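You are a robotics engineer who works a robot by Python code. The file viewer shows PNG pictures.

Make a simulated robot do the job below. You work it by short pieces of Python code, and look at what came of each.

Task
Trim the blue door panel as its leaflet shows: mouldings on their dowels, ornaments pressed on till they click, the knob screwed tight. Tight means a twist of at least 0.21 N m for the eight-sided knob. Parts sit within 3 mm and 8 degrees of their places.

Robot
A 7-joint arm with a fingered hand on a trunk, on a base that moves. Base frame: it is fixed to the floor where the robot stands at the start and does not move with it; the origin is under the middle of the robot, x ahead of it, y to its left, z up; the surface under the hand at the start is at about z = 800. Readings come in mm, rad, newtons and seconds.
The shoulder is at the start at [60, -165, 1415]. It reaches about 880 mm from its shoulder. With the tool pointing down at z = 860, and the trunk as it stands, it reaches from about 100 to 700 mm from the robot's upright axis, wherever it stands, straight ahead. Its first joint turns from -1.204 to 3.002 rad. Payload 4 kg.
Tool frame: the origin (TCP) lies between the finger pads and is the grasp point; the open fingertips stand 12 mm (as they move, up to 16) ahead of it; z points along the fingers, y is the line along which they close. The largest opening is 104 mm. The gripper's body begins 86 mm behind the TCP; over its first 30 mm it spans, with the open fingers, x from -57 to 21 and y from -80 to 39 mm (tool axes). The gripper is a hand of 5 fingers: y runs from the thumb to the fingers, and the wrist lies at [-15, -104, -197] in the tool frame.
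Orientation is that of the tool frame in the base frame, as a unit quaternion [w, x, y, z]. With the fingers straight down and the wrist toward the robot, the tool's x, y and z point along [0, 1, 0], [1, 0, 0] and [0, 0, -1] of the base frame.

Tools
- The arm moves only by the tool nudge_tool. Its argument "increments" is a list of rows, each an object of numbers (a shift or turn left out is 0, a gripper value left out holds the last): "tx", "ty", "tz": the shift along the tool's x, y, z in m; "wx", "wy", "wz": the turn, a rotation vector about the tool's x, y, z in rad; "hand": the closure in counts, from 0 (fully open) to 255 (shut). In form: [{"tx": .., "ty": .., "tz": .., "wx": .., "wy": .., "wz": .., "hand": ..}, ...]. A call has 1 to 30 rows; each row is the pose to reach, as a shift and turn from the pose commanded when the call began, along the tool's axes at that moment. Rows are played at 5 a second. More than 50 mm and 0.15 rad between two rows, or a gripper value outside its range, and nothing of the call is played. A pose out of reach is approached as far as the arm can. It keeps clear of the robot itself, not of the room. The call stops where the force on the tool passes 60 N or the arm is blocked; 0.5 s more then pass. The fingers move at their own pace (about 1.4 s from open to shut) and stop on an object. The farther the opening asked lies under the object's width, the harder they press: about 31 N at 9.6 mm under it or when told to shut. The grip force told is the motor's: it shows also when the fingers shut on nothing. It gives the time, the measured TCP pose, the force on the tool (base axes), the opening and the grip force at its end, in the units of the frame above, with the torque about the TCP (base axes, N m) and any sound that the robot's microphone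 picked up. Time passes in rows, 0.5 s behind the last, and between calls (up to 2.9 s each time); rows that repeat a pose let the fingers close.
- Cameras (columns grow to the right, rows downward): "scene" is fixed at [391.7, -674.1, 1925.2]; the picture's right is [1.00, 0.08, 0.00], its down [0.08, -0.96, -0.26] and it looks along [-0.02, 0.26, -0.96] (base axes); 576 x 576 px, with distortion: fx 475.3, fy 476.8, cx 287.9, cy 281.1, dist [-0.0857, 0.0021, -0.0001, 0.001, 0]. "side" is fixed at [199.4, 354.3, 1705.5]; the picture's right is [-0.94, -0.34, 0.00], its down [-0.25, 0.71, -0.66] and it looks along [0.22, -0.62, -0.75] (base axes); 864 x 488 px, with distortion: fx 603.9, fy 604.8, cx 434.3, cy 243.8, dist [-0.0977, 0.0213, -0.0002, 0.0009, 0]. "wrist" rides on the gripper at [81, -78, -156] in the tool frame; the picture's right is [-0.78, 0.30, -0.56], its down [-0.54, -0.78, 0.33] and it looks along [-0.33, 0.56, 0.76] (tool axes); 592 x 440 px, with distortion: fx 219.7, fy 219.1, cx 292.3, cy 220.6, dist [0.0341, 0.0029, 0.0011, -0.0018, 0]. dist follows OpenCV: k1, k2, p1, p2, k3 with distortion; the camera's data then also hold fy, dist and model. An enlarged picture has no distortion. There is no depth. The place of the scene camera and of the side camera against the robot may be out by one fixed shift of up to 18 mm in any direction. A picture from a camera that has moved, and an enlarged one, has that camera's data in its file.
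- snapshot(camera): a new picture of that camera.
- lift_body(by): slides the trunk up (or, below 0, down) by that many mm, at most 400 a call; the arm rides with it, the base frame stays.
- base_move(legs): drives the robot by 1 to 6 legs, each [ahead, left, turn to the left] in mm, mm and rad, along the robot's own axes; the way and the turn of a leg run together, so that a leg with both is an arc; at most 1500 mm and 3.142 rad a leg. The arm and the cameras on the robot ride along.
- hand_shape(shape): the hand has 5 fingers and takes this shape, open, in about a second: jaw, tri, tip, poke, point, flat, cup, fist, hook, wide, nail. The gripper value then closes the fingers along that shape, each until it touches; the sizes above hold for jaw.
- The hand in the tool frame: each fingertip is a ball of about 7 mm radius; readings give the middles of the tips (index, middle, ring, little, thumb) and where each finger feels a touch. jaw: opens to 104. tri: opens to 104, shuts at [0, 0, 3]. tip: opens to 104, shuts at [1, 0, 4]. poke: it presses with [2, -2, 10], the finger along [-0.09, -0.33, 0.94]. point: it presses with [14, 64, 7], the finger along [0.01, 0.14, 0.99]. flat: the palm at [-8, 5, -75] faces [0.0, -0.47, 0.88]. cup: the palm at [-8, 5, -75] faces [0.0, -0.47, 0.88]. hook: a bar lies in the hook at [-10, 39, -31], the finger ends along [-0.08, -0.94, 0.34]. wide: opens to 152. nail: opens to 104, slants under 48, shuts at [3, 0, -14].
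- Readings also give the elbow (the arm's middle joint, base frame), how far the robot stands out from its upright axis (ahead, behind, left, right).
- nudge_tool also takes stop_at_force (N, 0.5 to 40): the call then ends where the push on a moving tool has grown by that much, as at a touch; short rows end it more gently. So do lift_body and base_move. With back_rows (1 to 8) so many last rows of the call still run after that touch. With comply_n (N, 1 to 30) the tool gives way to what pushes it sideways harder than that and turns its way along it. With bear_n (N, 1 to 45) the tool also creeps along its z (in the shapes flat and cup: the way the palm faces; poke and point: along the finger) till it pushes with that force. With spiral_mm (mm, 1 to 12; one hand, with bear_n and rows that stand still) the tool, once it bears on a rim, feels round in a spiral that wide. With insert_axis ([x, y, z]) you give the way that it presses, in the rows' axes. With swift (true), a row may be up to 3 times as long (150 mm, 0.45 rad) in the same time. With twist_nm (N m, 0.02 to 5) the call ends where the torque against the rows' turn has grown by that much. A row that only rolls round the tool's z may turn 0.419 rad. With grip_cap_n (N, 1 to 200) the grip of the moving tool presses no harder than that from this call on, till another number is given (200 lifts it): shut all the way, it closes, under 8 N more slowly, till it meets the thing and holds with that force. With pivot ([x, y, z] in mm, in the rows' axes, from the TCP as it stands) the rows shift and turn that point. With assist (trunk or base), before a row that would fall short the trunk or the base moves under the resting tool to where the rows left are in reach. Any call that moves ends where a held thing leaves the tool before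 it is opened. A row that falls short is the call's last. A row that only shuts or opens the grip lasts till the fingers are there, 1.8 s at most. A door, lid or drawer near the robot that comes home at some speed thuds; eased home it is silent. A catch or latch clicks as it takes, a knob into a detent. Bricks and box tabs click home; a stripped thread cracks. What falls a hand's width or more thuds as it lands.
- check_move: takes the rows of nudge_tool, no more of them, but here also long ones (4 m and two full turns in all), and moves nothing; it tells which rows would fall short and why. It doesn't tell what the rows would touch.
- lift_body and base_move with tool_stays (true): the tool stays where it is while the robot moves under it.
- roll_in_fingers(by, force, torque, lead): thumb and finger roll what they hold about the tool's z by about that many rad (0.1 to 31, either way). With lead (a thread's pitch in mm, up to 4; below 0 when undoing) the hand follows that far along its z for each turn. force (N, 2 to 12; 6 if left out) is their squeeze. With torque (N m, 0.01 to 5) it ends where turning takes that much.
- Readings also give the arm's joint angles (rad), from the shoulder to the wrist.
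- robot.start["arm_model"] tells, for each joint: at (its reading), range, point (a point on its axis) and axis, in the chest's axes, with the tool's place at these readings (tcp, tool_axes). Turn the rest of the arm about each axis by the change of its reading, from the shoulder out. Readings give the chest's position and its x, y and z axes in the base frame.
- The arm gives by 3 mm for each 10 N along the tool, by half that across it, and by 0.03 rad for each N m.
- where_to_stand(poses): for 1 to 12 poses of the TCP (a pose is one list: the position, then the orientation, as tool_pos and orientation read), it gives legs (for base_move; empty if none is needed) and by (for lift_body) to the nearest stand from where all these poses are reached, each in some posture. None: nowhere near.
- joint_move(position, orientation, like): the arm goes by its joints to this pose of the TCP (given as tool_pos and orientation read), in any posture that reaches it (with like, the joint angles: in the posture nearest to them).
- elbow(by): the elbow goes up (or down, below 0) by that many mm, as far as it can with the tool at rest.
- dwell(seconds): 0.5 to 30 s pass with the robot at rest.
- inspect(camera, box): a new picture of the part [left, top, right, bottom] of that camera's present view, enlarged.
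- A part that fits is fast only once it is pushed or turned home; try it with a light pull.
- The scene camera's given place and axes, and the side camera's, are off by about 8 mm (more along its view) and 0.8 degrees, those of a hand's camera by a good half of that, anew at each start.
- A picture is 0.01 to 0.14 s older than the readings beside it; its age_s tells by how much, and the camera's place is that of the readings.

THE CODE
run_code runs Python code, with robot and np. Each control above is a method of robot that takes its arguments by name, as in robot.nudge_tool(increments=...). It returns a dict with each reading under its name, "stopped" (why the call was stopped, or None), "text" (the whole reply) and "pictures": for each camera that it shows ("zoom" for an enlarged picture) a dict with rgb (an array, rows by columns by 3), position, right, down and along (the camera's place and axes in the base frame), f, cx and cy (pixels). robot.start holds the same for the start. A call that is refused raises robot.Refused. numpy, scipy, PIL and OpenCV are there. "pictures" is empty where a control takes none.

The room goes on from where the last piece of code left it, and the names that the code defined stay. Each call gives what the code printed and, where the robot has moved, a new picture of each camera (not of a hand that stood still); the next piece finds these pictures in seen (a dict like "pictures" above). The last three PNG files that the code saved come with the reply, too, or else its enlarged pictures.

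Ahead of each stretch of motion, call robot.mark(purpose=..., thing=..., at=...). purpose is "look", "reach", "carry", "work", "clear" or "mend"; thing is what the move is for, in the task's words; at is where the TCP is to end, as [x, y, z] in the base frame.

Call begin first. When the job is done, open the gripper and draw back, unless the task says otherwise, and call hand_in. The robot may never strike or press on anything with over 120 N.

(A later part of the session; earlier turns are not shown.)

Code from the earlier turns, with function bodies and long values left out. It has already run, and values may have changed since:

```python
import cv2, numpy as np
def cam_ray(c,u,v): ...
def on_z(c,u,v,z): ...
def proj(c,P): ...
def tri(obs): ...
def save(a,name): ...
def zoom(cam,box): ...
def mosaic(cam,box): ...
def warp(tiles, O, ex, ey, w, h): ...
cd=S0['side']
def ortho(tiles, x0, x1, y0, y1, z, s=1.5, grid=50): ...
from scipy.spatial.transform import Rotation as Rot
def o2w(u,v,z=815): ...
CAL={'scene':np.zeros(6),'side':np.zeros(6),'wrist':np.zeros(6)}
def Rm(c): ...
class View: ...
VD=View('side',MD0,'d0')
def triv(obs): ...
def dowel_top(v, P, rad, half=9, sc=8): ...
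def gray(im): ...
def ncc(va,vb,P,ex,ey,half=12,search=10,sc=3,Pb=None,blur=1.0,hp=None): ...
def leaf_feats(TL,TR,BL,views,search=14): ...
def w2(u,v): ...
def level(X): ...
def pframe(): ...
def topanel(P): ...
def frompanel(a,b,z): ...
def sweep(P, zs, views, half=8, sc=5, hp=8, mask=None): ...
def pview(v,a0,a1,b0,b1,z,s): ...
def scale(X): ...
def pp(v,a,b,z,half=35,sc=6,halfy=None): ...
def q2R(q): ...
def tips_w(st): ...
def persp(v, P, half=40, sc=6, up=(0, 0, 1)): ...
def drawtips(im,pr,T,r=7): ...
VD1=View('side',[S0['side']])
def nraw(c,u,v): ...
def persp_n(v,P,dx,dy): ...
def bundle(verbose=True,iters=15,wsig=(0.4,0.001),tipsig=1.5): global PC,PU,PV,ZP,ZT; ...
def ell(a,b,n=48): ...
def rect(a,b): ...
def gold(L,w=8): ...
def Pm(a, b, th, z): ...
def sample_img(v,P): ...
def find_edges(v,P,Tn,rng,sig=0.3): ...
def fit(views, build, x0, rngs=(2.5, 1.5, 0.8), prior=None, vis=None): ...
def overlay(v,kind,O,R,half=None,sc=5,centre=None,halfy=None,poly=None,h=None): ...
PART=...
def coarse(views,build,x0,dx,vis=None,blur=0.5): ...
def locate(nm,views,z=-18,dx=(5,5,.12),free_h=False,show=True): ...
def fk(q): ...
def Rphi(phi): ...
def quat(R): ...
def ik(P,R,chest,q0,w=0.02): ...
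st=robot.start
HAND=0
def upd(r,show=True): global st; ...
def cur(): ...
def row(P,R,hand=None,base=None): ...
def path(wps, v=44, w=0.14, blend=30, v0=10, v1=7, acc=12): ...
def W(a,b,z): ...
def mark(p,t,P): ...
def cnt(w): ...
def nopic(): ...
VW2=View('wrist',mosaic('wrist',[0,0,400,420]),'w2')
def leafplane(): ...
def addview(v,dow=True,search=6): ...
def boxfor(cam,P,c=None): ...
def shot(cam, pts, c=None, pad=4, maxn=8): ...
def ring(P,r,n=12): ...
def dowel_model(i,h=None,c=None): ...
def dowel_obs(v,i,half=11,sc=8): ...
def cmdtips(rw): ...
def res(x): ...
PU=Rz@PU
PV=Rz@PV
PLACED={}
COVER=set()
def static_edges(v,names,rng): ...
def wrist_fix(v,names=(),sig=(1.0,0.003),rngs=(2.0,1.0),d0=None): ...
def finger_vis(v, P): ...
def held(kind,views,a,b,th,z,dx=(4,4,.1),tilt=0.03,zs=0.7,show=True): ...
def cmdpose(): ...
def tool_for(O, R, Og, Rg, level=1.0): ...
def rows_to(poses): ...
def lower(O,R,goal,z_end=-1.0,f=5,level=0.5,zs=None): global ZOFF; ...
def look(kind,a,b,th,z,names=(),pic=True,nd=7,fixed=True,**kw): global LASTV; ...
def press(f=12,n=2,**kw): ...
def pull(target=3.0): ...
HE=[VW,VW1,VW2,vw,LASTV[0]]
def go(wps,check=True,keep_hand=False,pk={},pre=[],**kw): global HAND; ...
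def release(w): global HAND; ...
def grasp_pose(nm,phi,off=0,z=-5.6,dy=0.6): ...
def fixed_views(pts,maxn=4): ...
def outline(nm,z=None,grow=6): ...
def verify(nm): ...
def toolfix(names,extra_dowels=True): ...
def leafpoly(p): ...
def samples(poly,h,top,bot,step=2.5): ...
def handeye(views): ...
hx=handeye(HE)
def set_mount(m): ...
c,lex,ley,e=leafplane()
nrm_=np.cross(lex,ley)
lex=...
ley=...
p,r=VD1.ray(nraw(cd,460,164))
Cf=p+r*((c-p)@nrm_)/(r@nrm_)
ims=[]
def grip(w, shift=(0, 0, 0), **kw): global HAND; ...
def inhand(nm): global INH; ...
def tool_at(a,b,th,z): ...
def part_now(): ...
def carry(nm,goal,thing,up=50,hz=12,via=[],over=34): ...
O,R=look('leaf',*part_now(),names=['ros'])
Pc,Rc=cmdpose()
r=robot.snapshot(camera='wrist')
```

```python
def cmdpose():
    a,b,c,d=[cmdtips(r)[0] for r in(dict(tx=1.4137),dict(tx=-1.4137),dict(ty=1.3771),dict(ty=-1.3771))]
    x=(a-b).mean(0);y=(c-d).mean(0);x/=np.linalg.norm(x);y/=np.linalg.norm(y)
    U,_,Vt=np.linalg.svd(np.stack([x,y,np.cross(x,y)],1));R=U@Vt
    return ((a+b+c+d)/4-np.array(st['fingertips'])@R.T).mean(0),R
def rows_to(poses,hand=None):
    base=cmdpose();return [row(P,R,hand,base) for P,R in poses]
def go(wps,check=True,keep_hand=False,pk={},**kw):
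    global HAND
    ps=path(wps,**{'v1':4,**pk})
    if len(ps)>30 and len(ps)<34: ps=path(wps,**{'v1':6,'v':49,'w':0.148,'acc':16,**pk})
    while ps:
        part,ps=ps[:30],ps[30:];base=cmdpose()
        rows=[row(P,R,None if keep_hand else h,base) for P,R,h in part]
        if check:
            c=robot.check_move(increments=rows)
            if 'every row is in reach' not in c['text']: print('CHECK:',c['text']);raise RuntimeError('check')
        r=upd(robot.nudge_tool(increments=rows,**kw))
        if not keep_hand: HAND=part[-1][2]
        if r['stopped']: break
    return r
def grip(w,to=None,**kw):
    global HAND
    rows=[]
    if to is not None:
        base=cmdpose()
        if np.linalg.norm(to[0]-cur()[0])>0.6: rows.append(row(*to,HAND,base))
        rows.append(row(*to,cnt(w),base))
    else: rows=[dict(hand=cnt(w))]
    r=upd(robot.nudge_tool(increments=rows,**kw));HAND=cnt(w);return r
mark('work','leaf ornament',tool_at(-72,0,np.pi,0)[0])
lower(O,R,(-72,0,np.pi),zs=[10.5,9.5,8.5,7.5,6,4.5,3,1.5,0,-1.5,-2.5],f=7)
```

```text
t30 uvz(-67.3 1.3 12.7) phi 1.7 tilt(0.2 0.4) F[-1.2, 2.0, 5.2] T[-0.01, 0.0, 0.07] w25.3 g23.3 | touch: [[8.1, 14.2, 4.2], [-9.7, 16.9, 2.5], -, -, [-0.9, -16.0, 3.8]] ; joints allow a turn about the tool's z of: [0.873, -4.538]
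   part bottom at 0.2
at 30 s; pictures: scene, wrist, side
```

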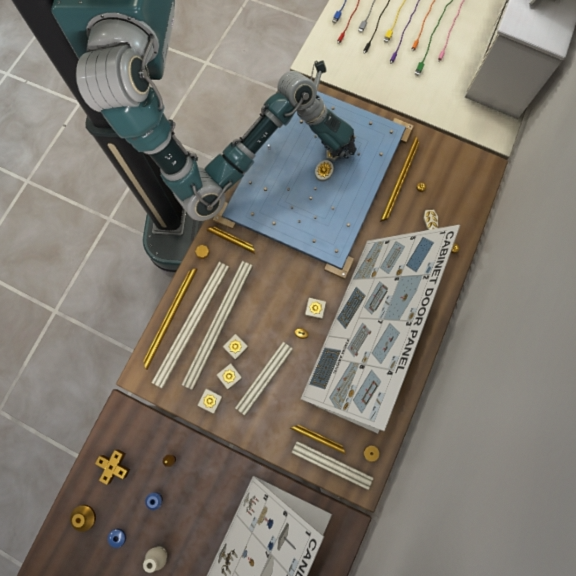

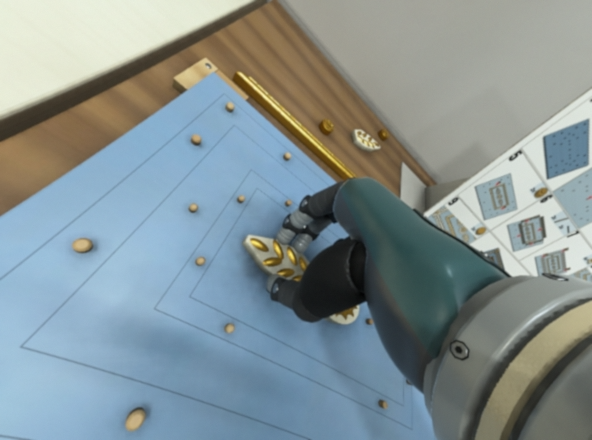

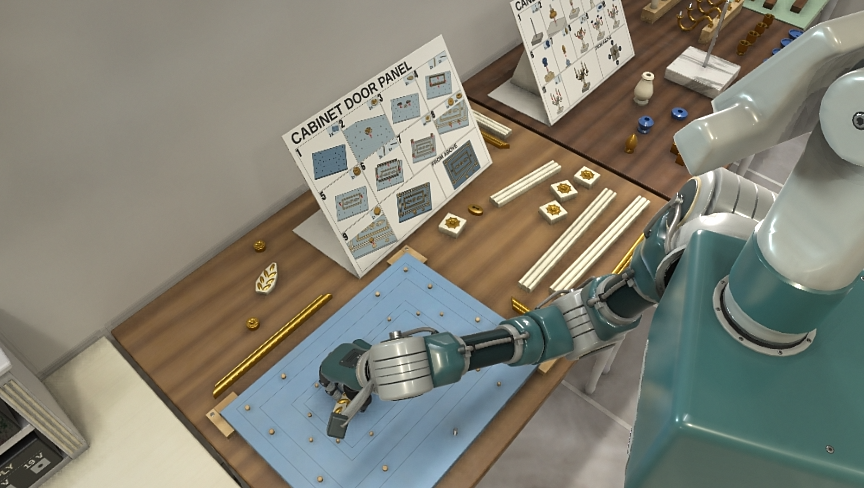

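```python
press(15,n=3)
COVER|={21,22}
O,R=look('leaf',-72,0,np.pi,0,names=['ros'],zs=1.5)
```

```text
t31 uvz(-68.1 2.1 10.9) phi 1.8 tilt(-0.1 0.6) F[-0.9, 1.5, 13.7] T[-0.02, 0.06, -0.02] w26.3 g26.3 | mean force: [-1.57, 1.55, 10.21] ; touch: [[7.7, 14.7, 3.0], [-10.7, 16.9, 2.8], -, -, [0.4, -16.6, 2.7]] ; joints allow a turn about the tool's z of: [0.873, -4.363]
   part bottom at -1.6
wrist fix: dowels [0, 4, 5, 10, 11, 13, 14, 15, 19] edges 0 med 0.22 [-0.13  0.53 -0.56  0.74  0.36  0.35]
held uv [-71.87   0.25] th 179.94 z 0.07 tilt [ 0.43 -0.09] (104, 0.08) sd [0.25 0.16 0.37 0.26 0.67 0.83]
at 31 s; pictures: scene, wrist, side, q.png
```

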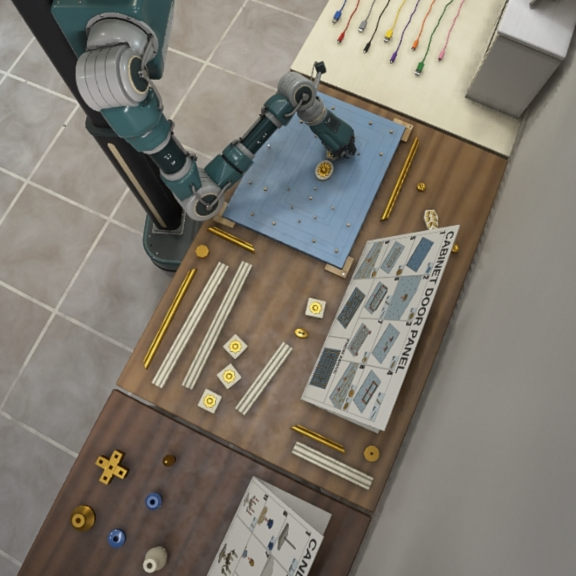

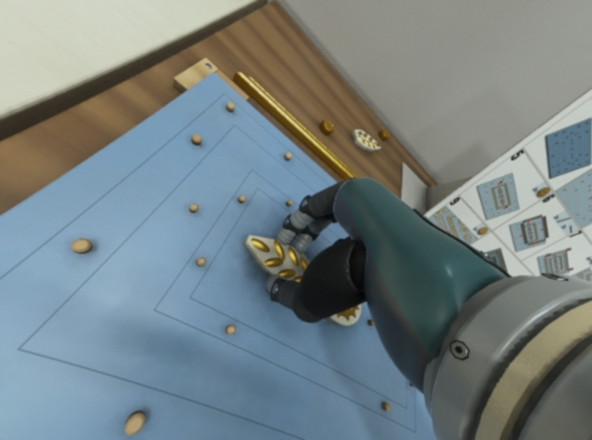

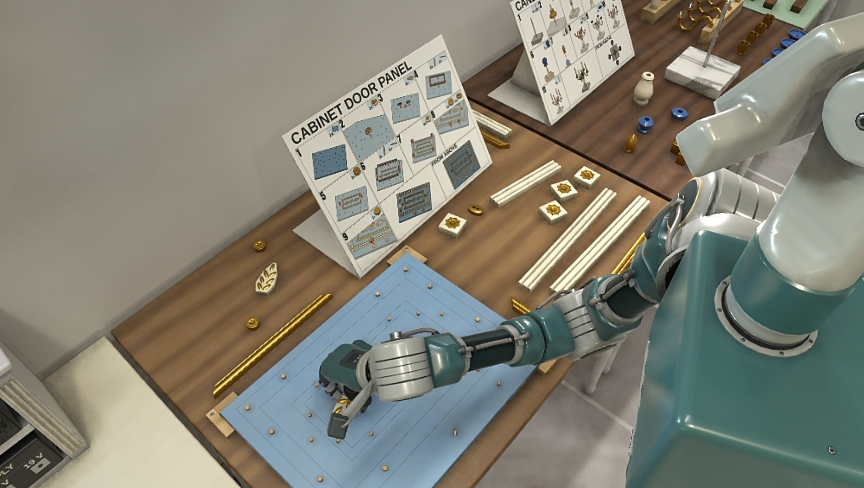

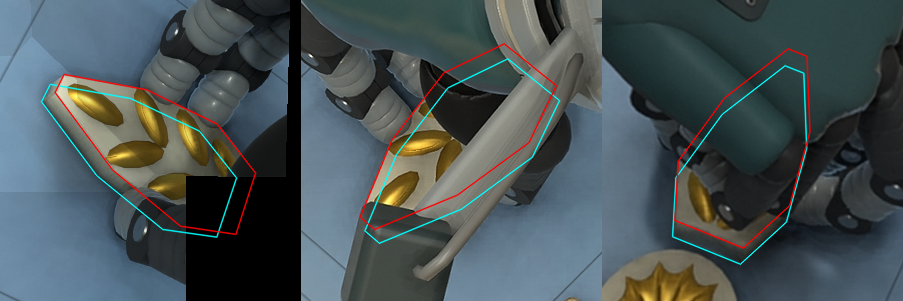

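```python
pull(4.5)
Pc,Rc=cmdpose();print(Pc-cur()[0])
O,R=look('leaf',-72,0,np.pi,0.5,names=['ros'],zs=2,pic=False)
```

```text
t32 uvz(-68.0 0.9 12.3) phi 1.7 tilt(0.1 0.2) F[1.5, 0.4, -1.1] T[-0.03, -0.01, 0.03] w25.3 g25.9 | touch: [[8.9, 15.3, 3.4], [-10.1, 18.0, 2.1], -, -, [-0.8, -16.6, 3.4]] ; joints allow a turn about the tool's z of: [0.873, -4.538]
   part bottom at -0.2
[ 0.13 -0.61 -0.08]
wrist fix: dowels [0, 4, 5, 10, 13, 14, 15, 19] edges 2 med 0.27 [ 0.16  0.1  -0.44  1.4  -0.75 -0.85]
held uv [-71.1   -0.25] th 179.95 z 1.01 tilt [-0.61 -0.3 ] (101, 0.1) sd [0.24 0.17 0.43 0.34 0.74 0.85]
at 32 s; pictures: scene, wrist, side
```

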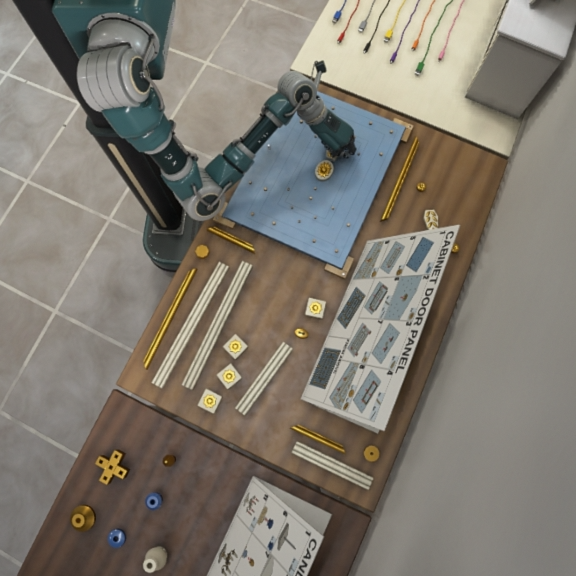

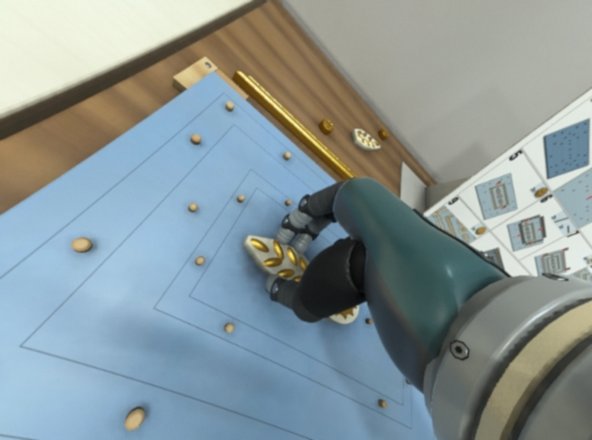

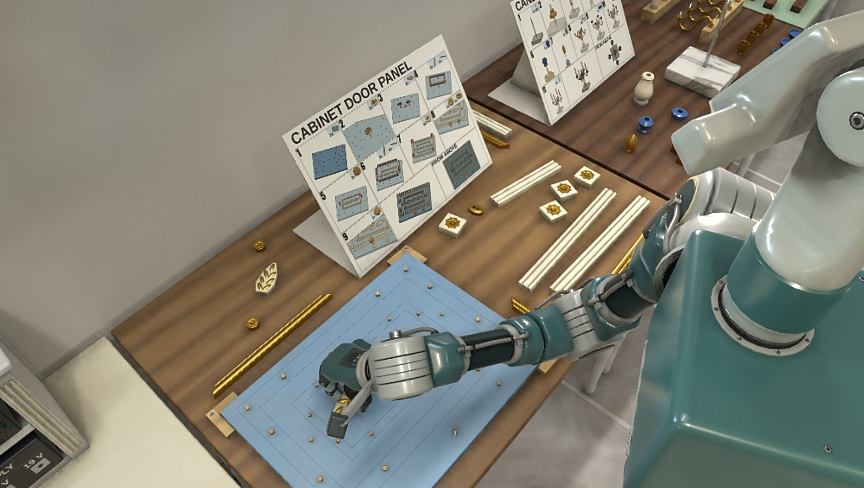

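```python
r=upd(robot.nudge_tool(increments=[dict(tz=-z/1000) for z in(1,2,3)],stop_at_force=3));print(cur()[0][2]-ZOFF-ZP)
O,R=look('leaf',-72,0,np.pi,cur()[0][2]-ZOFF-ZP+1,names=['ros'],zs=3,pic=False)
```

```text
t33 uvz(-67.9 2.1 15.3) phi 1.7 tilt(0.1 0.2) F[0.4, -0.3, 0.0] T[0.0, -0.01, 0.02] w25.2 g23.9 | touch: [[8.8, 15.3, 3.4], [-9.5, 17.0, 2.4], -, -, [-1.4, -16.9, 2.5]] ; joints allow a turn about the tool's z of: [0.873, -4.363]
2.7900753682049526
wrist fix: dowels [0, 4, 5, 10, 13, 14, 15, 19] edges 0 med 0.19 [-0.2   1.52  0.01  0.35  0.25 -0.21]
held uv [-71.34   0.11] th 180.62 z 2.99 tilt [-0.12 -1.3 ] (103, 0.08) sd [0.21 0.14 0.41 0.31 0.67 0.85]
at 33 s; pictures: scene, wrist, side
```

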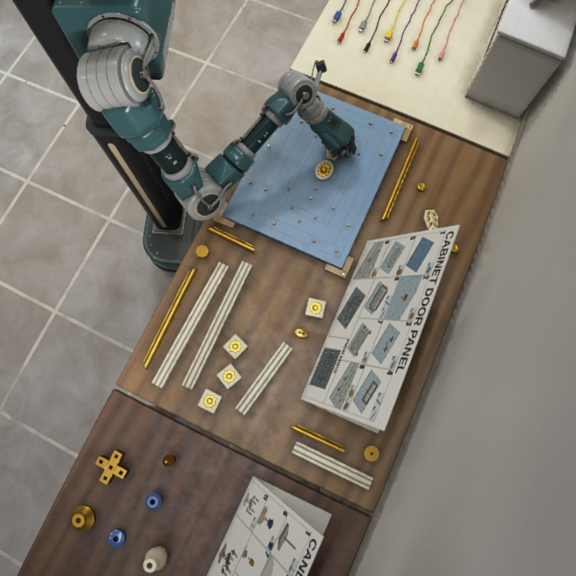

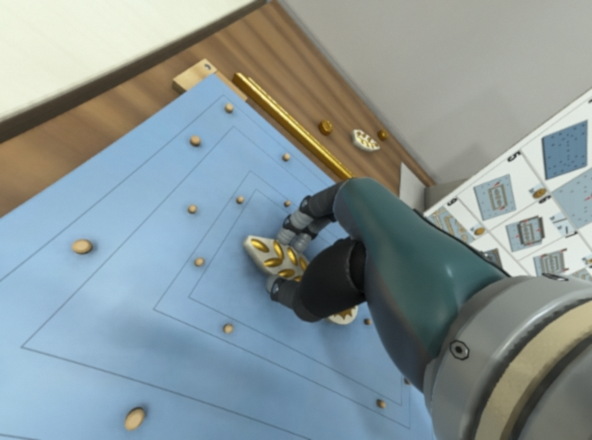

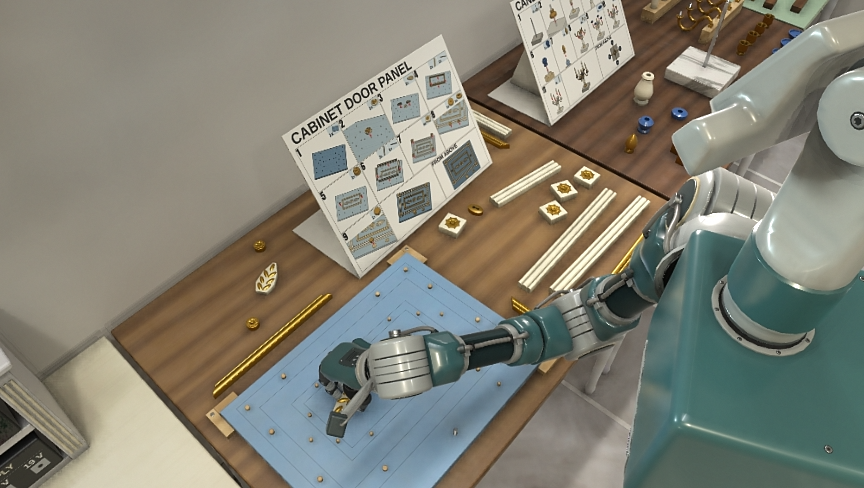

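```python
mark('work','leaf ornament',tool_at(-72,0,np.pi,0)[0])
ps=[tool_for(O,R,*Pm(-71.7,0,np.pi,z),0.3) for z in(6.5,9,7,5,3,1.5,0,-1.5)]
upd(robot.nudge_tool(increments=rows_to(ps),stop_at_force=8))
press(24,n=5)
```

```text
t35 uvz(-69.2 2.5 12.8) phi 0.8 tilt(0.5 0.2) F[-0.9, 0.9, 1.8] T[0.01, 0.0, 0.0] w24.7 g22.6 | touch: [[7.9, 15.3, 3.7], [-10.7, 17.3, 2.6], -, -, [-1.1, -15.8, 3.0]] ; joints allow a turn about the tool's z of: [0.873, -4.538]
t36 uvz(-68.3 1.7 11.0) phi 1.0 tilt(0.0 0.3) F[-2.2, 0.0, 23.4] T[0.14, 0.33, -0.01] w25.6 g26.0 | mean force: [-2.32, -0.64, 18.88] ; touch: [[9.2, 16.1, 2.6], [-10.1, 16.4, 3.0], -, -, [-0.4, -19.4, 5.9]] ; joints allow a turn about the tool's z of: [0.873, -4.363]
   part bottom at -1.5
at 36 s; pictures: scene, wrist, side
```

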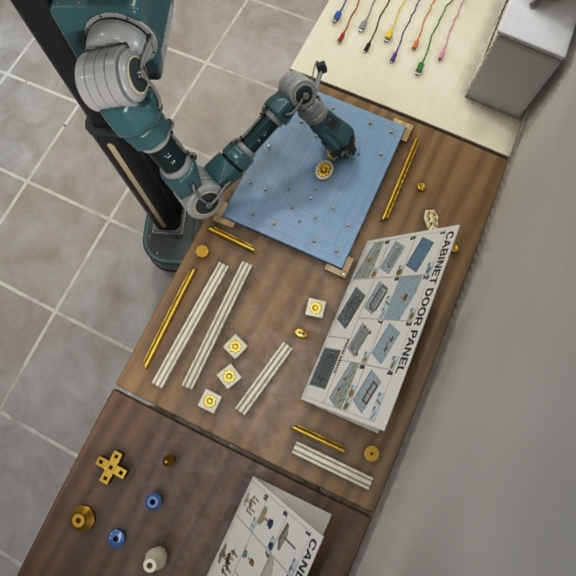

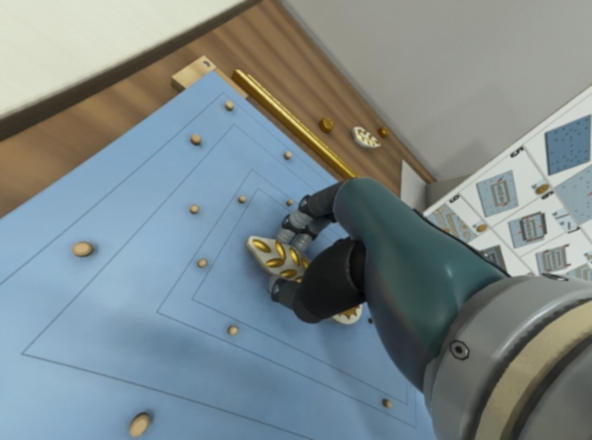

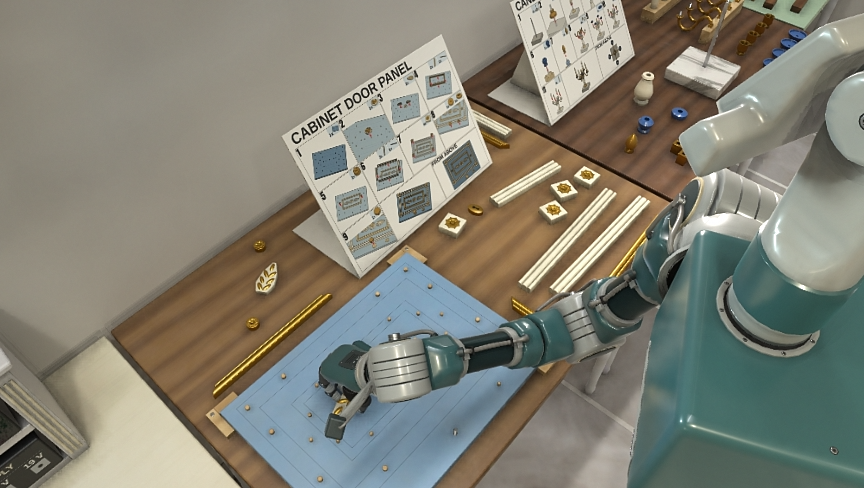

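```python
def unload_open(w,f=None):
    # ease off the press and open in one go
    global HAND
    d=max(0,st['wrist_force'][2]-1)*0.42
    rows=[dict(tz=-d/1000),dict(tz=-d/1000,hand=cnt(w))] if d>1 else [dict(hand=cnt(w))]
    r=upd(robot.nudge_tool(increments=rows),False);HAND=cnt(w);print('open',st['width'],st['wrist_force'],[l for l in r['text'].split('\n') if 'heard' in l])
unload_open(42)
P0,R0=cur();R=Rphi(0)
go([(W(-69,1.5,28),R,cnt(42))],check=False,pk=dict(v0=8))
grip(3)
go([(W(-69,1.5,21),R)],check=False)
ZOFF=11.4+9.7
press(28,n=6)
```

```text
open 45.3 [-2.1, 0.7, 8.0] []
t39 uvz(-68.3 1.1 25.2) phi 0.2 tilt(0.1 -0.3) F[0.0, -0.1, 1.1] T[0.0, -0.01, 0.02] w41.0 g0.1 | joints allow a turn about the tool's z of: [0.698, -4.538] ; stopped in row 3: the held thing left the tool; the commanded pose is now the measured one
t41 uvz(-68.3 1.0 25.0) phi 0.2 tilt(0.1 -0.3) F[-1.1, -0.7, -0.4] T[0.01, 0.03, 0.0] w2.9 g0.1 | mean force: [0.01, -0.17, 0.38] ; joints allow a turn about the tool's z of: [0.698, -4.538]
t42 uvz(-68.7 1.9 23.6) phi 0.2 tilt(-0.1 -0.2) F[-0.1, 0.1, 2.2] T[0.0, 0.01, 0.0] w2.9 g0.0 | touch: [[5.2, 11.5, 11.7], -, -, -, [4.2, -13.2, 12.2]] ; joints allow a turn about the tool's z of: [0.698, -4.538]
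t43 uvz(-68.9 3.1 22.8) phi 0.2 tilt(-0.8 0.0) F[-2.9, -0.1, 27.7] T[0.16, 0.23, 0.03] w4.3 g0.0 | mean force: [-2.76, -0.05, 22.54] ; touch: [[4.7, 10.5, 12.1], -, -, -, [3.5, -12.3, 12.4]] ; joints allow a turn about the tool's z of: [0.873, -4.538]
   part bottom at 1.7
at 43 s; pictures: scene, wrist, side
```

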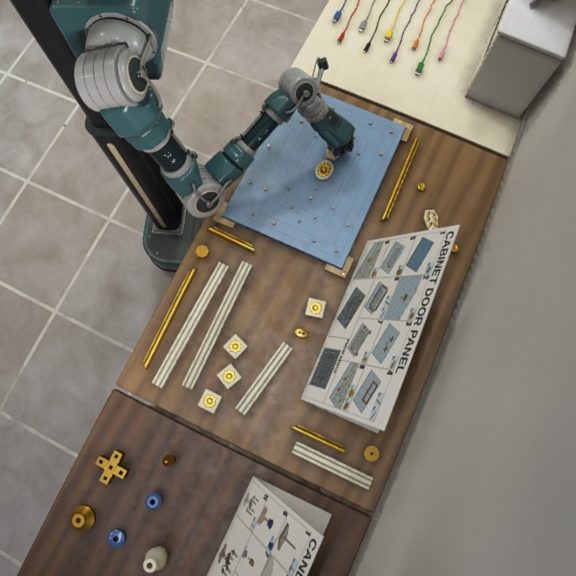

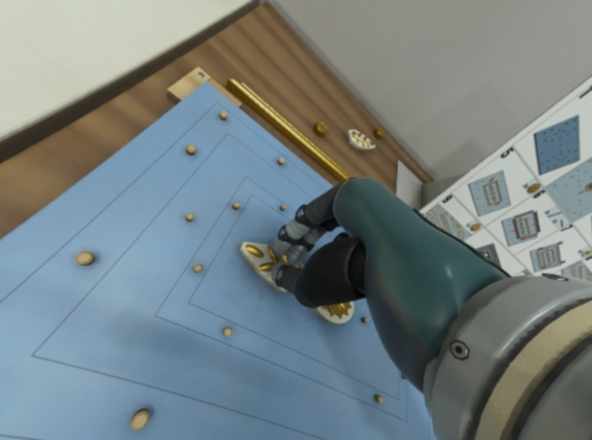

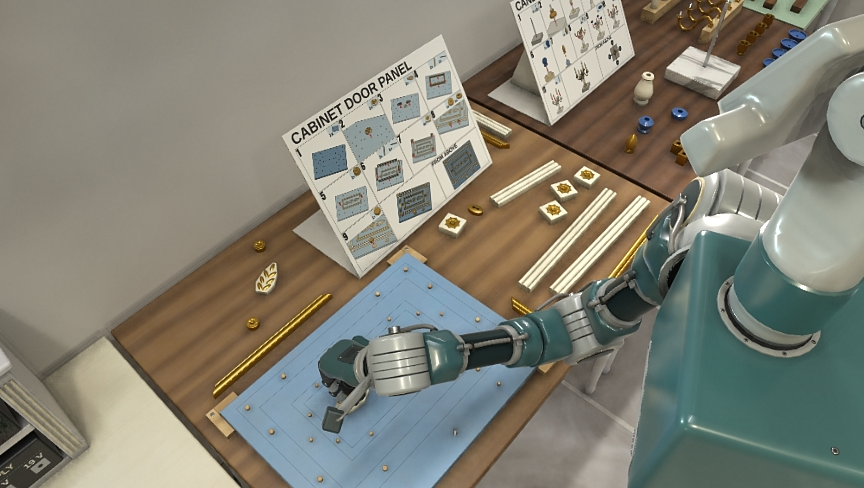

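```python
PART['leafA']=['leaf',-72,0,np.pi];PLACED['leafA']=1
LQ=np.array([frompanel(121,176,806),frompanel(541,183,806),frompanel(539,333,1066),frompanel(120,325,1067)])
def dist_quad(P,Q):
    e1=Q[1]-Q[0];e2=Q[3]-Q[0];a=np.clip((P-Q[0])@e1/(e1@e1),0,1);b=np.clip((P-Q[0])@e2/(e2@e2),0,1);return np.linalg.norm(P-(Q[0]+a[:,None]*e1+b[:,None]*e2),axis=1)
SPH=np.array([[8,35,-25,14],[-8,35,-25,14],[0,-40,-25,14],[-35,15,-65,26],[5,20,-70,24],[-15,-20,-100,42],[-15,-60,-140,42],[-15,-104,-197,55],[81,-78,-156,28],[45,-90,-175,18]],float)
def clearance(poses,quads=None):
    best=(1e9,)
    sh=np.array(st['chest position'])+np.array([60,-160,-200])@np.array(st['chest axes'])
    for i,(P,R,*_) in enumerate(poses):
        C=P+SPH[:,:3]@R.T;rr=SPH[:,3];w_=C[7];d=(sh-w_);d/=np.linalg.norm(d);C=np.vstack([C,w_+d*70,w_+d*140,w_+d*210]);rr=np.r_[rr,45,42,42]
        for Q in quads or [LQ]:
            c=dist_quad(C,Q)-rr
            if c.min()<best[0]: best=(round(float(c.min())),i,int(c.argmin()))
    return best
def reach(nm,phi,w,thing,off=0,z=-5.2,dy=0.6,up=42,over=55,via=[],w_on_way=None):
    global GP
    GP=grasp_pose(nm,phi,off,z,dy);G,R=GP;P0,R0=cur();R0=cmdpose()[1];mark('reach',thing,G)
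    wps=([(P0+[0,0,up],R0,HAND)] if up else [])+via+[(G+[0,0,over],R,cnt(w)),(G,R,cnt(w))]
    c=clearance(path(wps));print('leaflet clearance',c);assert c[0]>8
    return go(wps,pk=dict(blend=25))
reach('leafB',29.5,43,'leaf ornament',off=-4,up=35)
Pt,v=toolfix(['leafB','studA','studB']);print('want',topanel(GP[0])-[0,0,ZP]);nopic()
verify('leafA');
```

```text
leaflet clearance (27, 11, 7)
t46 uvz(6.3 303.1 -5.9) phi 29.5 tilt(-0.3 -0.1) F[-0.4, -0.2, -0.4] T[-0.02, 0.0, -0.01] w41.8 g0.0 | joints allow a turn about the tool's z of: [1.222, -0.524]
wrist fix: dowels [] edges 90 med 0.38 [-0.89 -0.55  1.05 -0.01  0.67  0.93]
true tcp [  5.39 303.48  -6.99] minus reading [-0.88  0.4  -1.05]
want [  4.44 303.13  -5.2 ]
held uv [-71.58   0.02] th 180.26 z -0.16 tilt [0.34 0.18] (182, 0.02) sd [0.07 0.07 0.12 0.09 0.4  0.22]
at 46 s; pictures: scene, wrist, side
```

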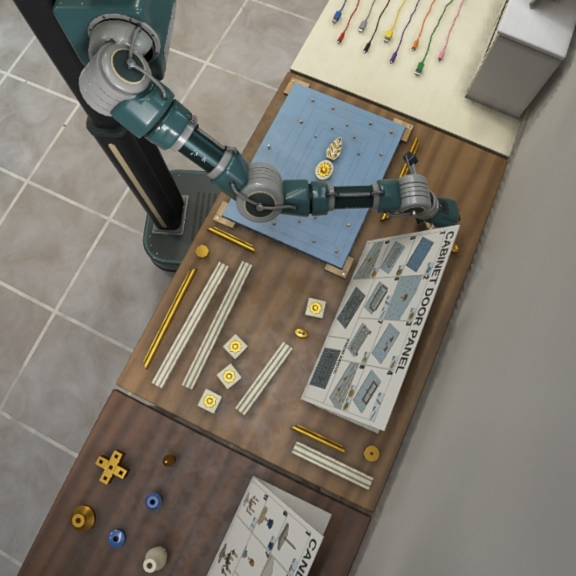

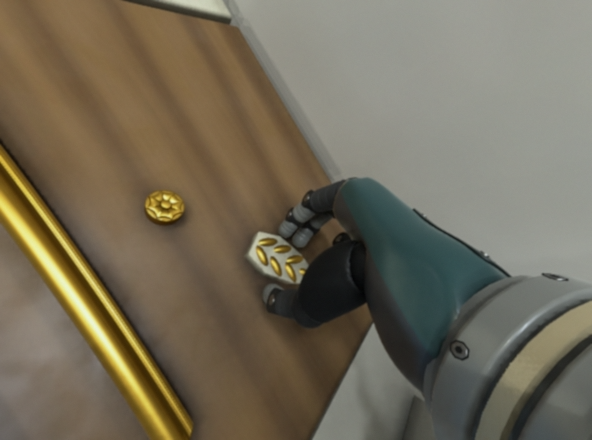

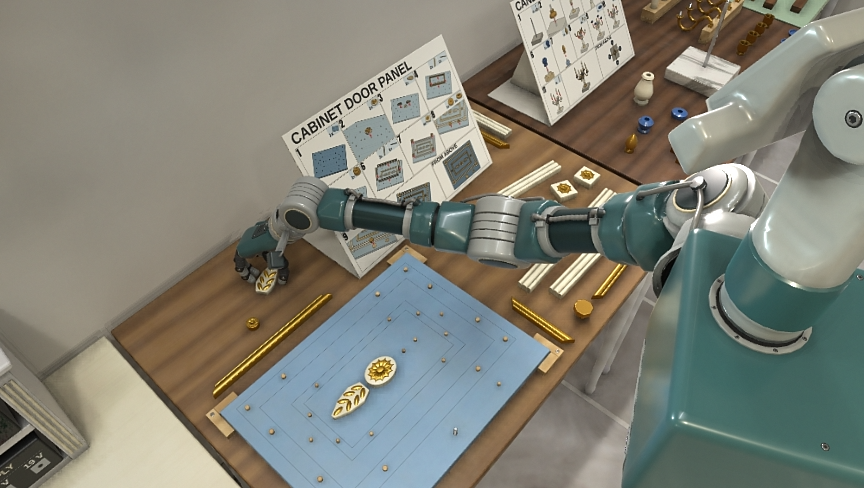

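```python
def carry(nm,goal,thing,up=50,hz=11,via=[],over=34,pk={}):
    P0,R0=cur();R0=cmdpose()[1];G,R=tool_at(*goal,hz);mark('carry',thing,tool_at(*goal,0)[0])
    wps=([(P0+[0,0,up],R0)] if up else [])+via+[(G+[0,0,over-hz],R),(G,R)];c=clearance(path(wps));print('leaflet clearance',c);assert c[0]>8
    return go(wps,keep_hand=True,pk={'blend':25,**pk})
grip(18)
assert st['gripper_force']>8
inhand('leafB');carry('leafB',(72,0,0),'leaf ornament',via=[(W(35,110,48),Rphi(12))])
O,R=look('leaf',*part_now(),names=['ros','leafA'])
```

```text
t47 uvz(6.3 303.1 -5.9) phi 29.5 tilt(-0.3 -0.1) F[0.5, 0.6, 0.4] T[-0.02, 0.01, 0.0] w25.1 g29.2 | mean force: [0.04, -0.27, 0.07] ; touch: [[7.8, 18.1, 4.2], [-8.3, 16.8, 3.2], -, -, [1.1, -15.5, 2.9]] ; joints allow a turn about the tool's z of: [1.222, -0.524]
in hand [-2.5   0.34 12.05]
leaflet clearance (28, 0, 7)
t50 uvz(69.6 0.3 20.7) phi -0.0 tilt(-0.2 -0.0) F[-0.6, 0.0, 0.0] T[-0.02, 0.0, -0.01] w24.8 g22.4 | touch: [[10.0, 16.7, 4.6], [-9.1, 15.6, 2.3], -, -, [0.4, -16.0, 2.8]] ; joints allow a turn about the tool's z of: [1.222, -4.538]
wrist fix: dowels [1, 7, 11, 13, 20] edges 112 med 0.26 [ 0.43  0.62 -0.54 -0.48 -0.03 -1.01]
held uv [70.25  0.67] th 3.05 z 10.02 tilt [-0.64 -0.3 ] (98, 0.09) sd [0.18 0.13 0.28 0.25 0.75 0.45]
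at 50 s; pictures: scene, wrist, side, q.png
```

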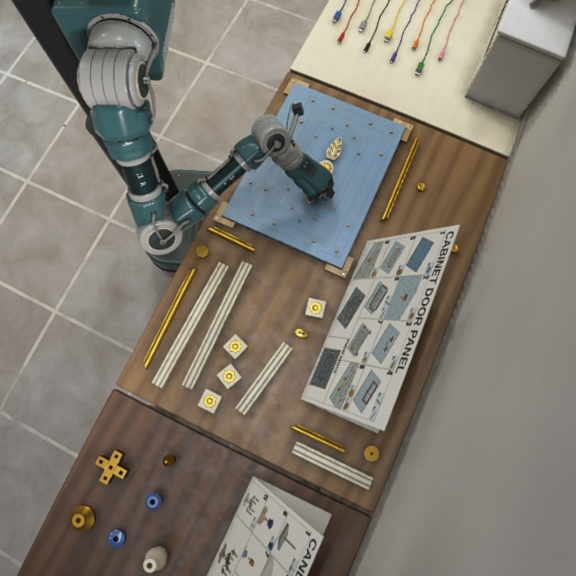

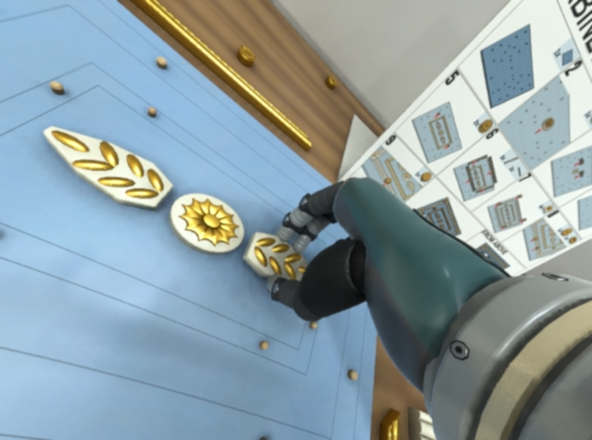

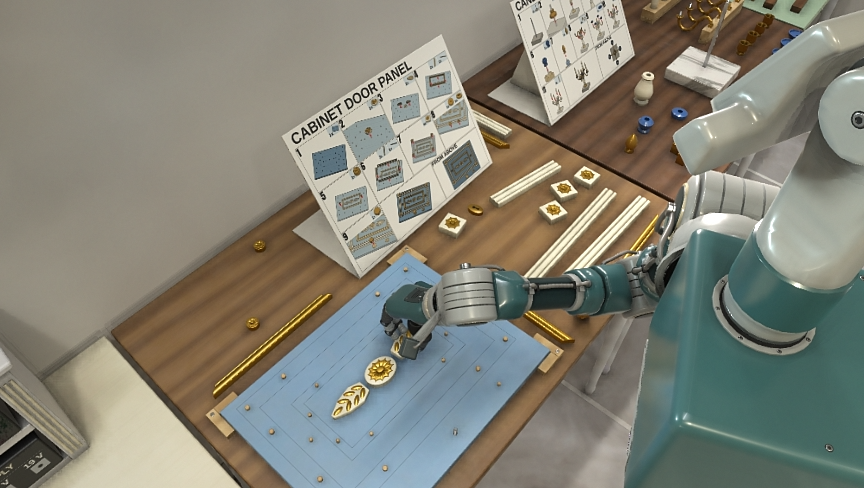

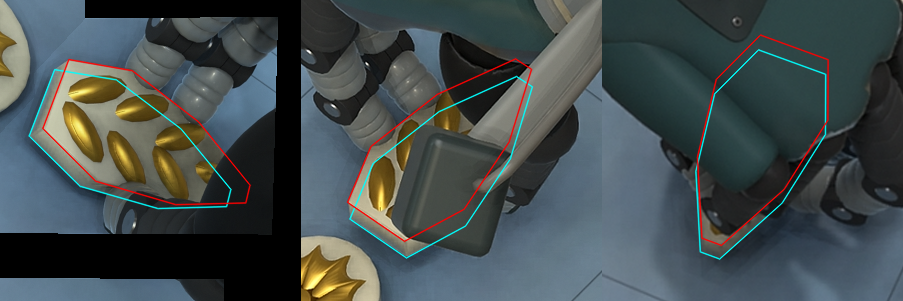

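```python
mark('work','leaf ornament',tool_at(71.8,0,0,0)[0])
lower(O,R,(71.8,0,0),zs=[10,9.3,8.5,7.5,6,4.5,3,1.5,0,-1.5],f=7)
if cur()[0][2]-ZOFF-ZP<2.5:
    press(10,n=2);COVER|={24,25}
    O,R=look('leaf',72,0,0,0.3,names=['ros','leafA'],zs=1.5,pic=False)
```

```text
t52 uvz(70.7 -0.9 11.3) phi -3.1 tilt(-0.6 0.6) F[0.7, 0.0, 5.0] T[0.02, 0.02, 0.02] w25.1 g22.6 | touch: [[9.9, 16.9, 4.3], [-8.7, 16.1, 3.0], -, -, [2.4, -15.8, 3.0]] ; joints allow a turn about the tool's z of: [1.222, -4.538]
   part bottom at 0.6
t53 uvz(70.5 -0.9 11.2) phi -3.0 tilt(-0.6 0.6) F[-0.8, 0.8, 9.6] T[0.07, 0.09, 0.05] w25.5 g23.0 | mean force: [0.04, 0.43, 8.67] ; touch: [[9.3, 16.9, 3.7], [-9.3, 16.4, 3.2], -, -, [0.2, -17.2, 4.3]] ; joints allow a turn about the tool's z of: [1.222, -4.538]
   part bottom at 0.5
wrist fix: dowels [1, 7, 11, 13, 20] edges 110 med 0.21 [-0.16  0.35 -0.   -0.16 -0.68 -1.14]
held uv [73.1  -0.06] th -0.47 z -0.28 tilt [-0.19 -1.23] (90, 0.12) sd [0.26 0.19 0.37 0.34 0.73 0.71]
at 53 s; pictures: scene, wrist, side
```

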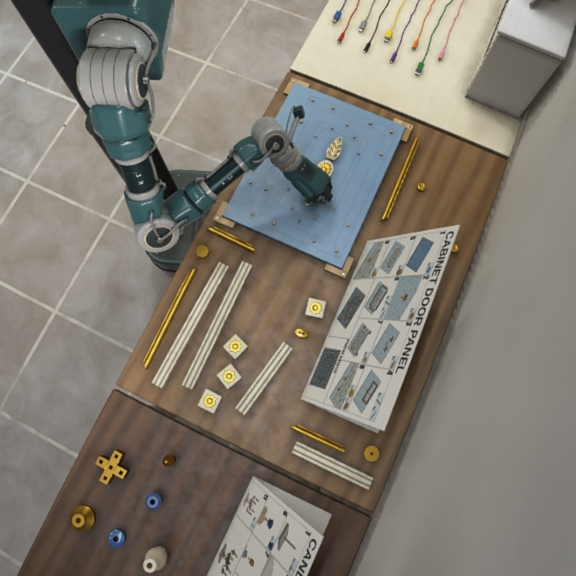

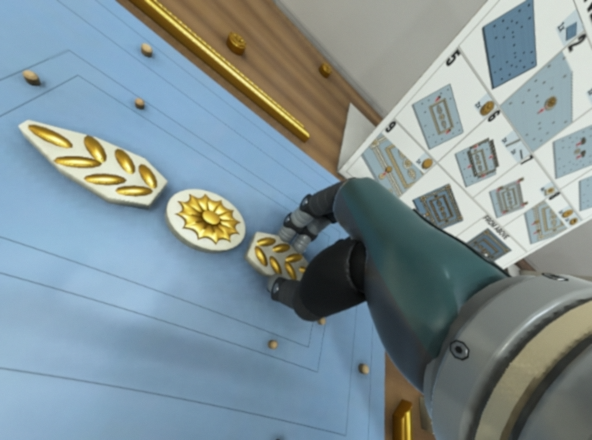

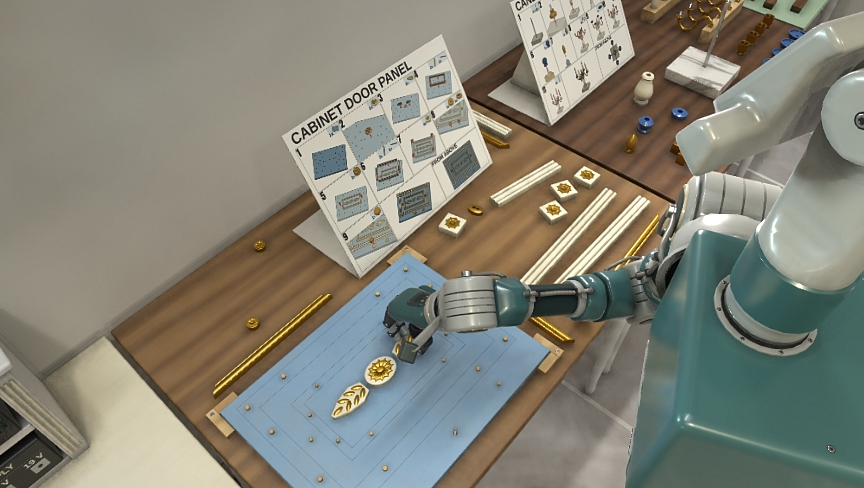

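```python
def unload_open(w,thing=None):
    global HAND
    if thing: mark('clear',thing,cur()[0]+[0,0,35])
    F=st['wrist_force'][2];d=max(0,F-2)*0.48
    rows=([dict(tz=-d/1000)] if d>0.8 else [])+[dict(tz=-(d+(1.3 if F>1 else 0))/1000,hand=cnt(w)),dict(tz=-(d+(1.3 if F>1 else 0))/1000,hand=cnt(w))]
    r=upd(robot.nudge_tool(increments=rows),False);HAND=cnt(w);print('open',st['width'],st['wrist_force'],[l for l in r['text'].split('\n') if 'heard' in l or 'touch' in l])
PART['leafB']=['leaf',72.3,0,0];PLACED['leafB']=1
unload_open(45,'leaf ornament')
reach('glA',0.9,28,'long gold moulding',z=-5.5,up=35)
Pt,v=toolfix(['glA','studA']);print('want',topanel(GP[0])-[0,0,ZP]);nopic()
verify('leafB');
```

```text
open 37.4 [-0.2, -0.7, -0.9] []
leaflet clearance (119, 5, 3)
t57 uvz(-75.4 188.5 -4.7) phi 0.6 tilt(-0.2 -0.1) F[0.1, 1.0, 0.1] T[0.01, 0.0, 0.02] w27.8 g0.1 | joints allow a turn about the tool's z of: [1.222, -1.92]
wrist fix: dowels [0, 1] edges 71 med 0.40 [-0.12  1.25 -0.64  1.72  2.1   0.77]
true tcp [-74.89 187.58  -4.46] minus reading [ 0.51 -0.95  0.27]
want [-74.78 189.49  -5.5 ]
held uv [72.49 -0.22] th 0.15 z -0.22 tilt [0.23 0.22] (193, 0.08) sd [0.08 0.07 0.11 0.09 0.4  0.21]
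at 57 s; pictures: scene, wrist, side
```

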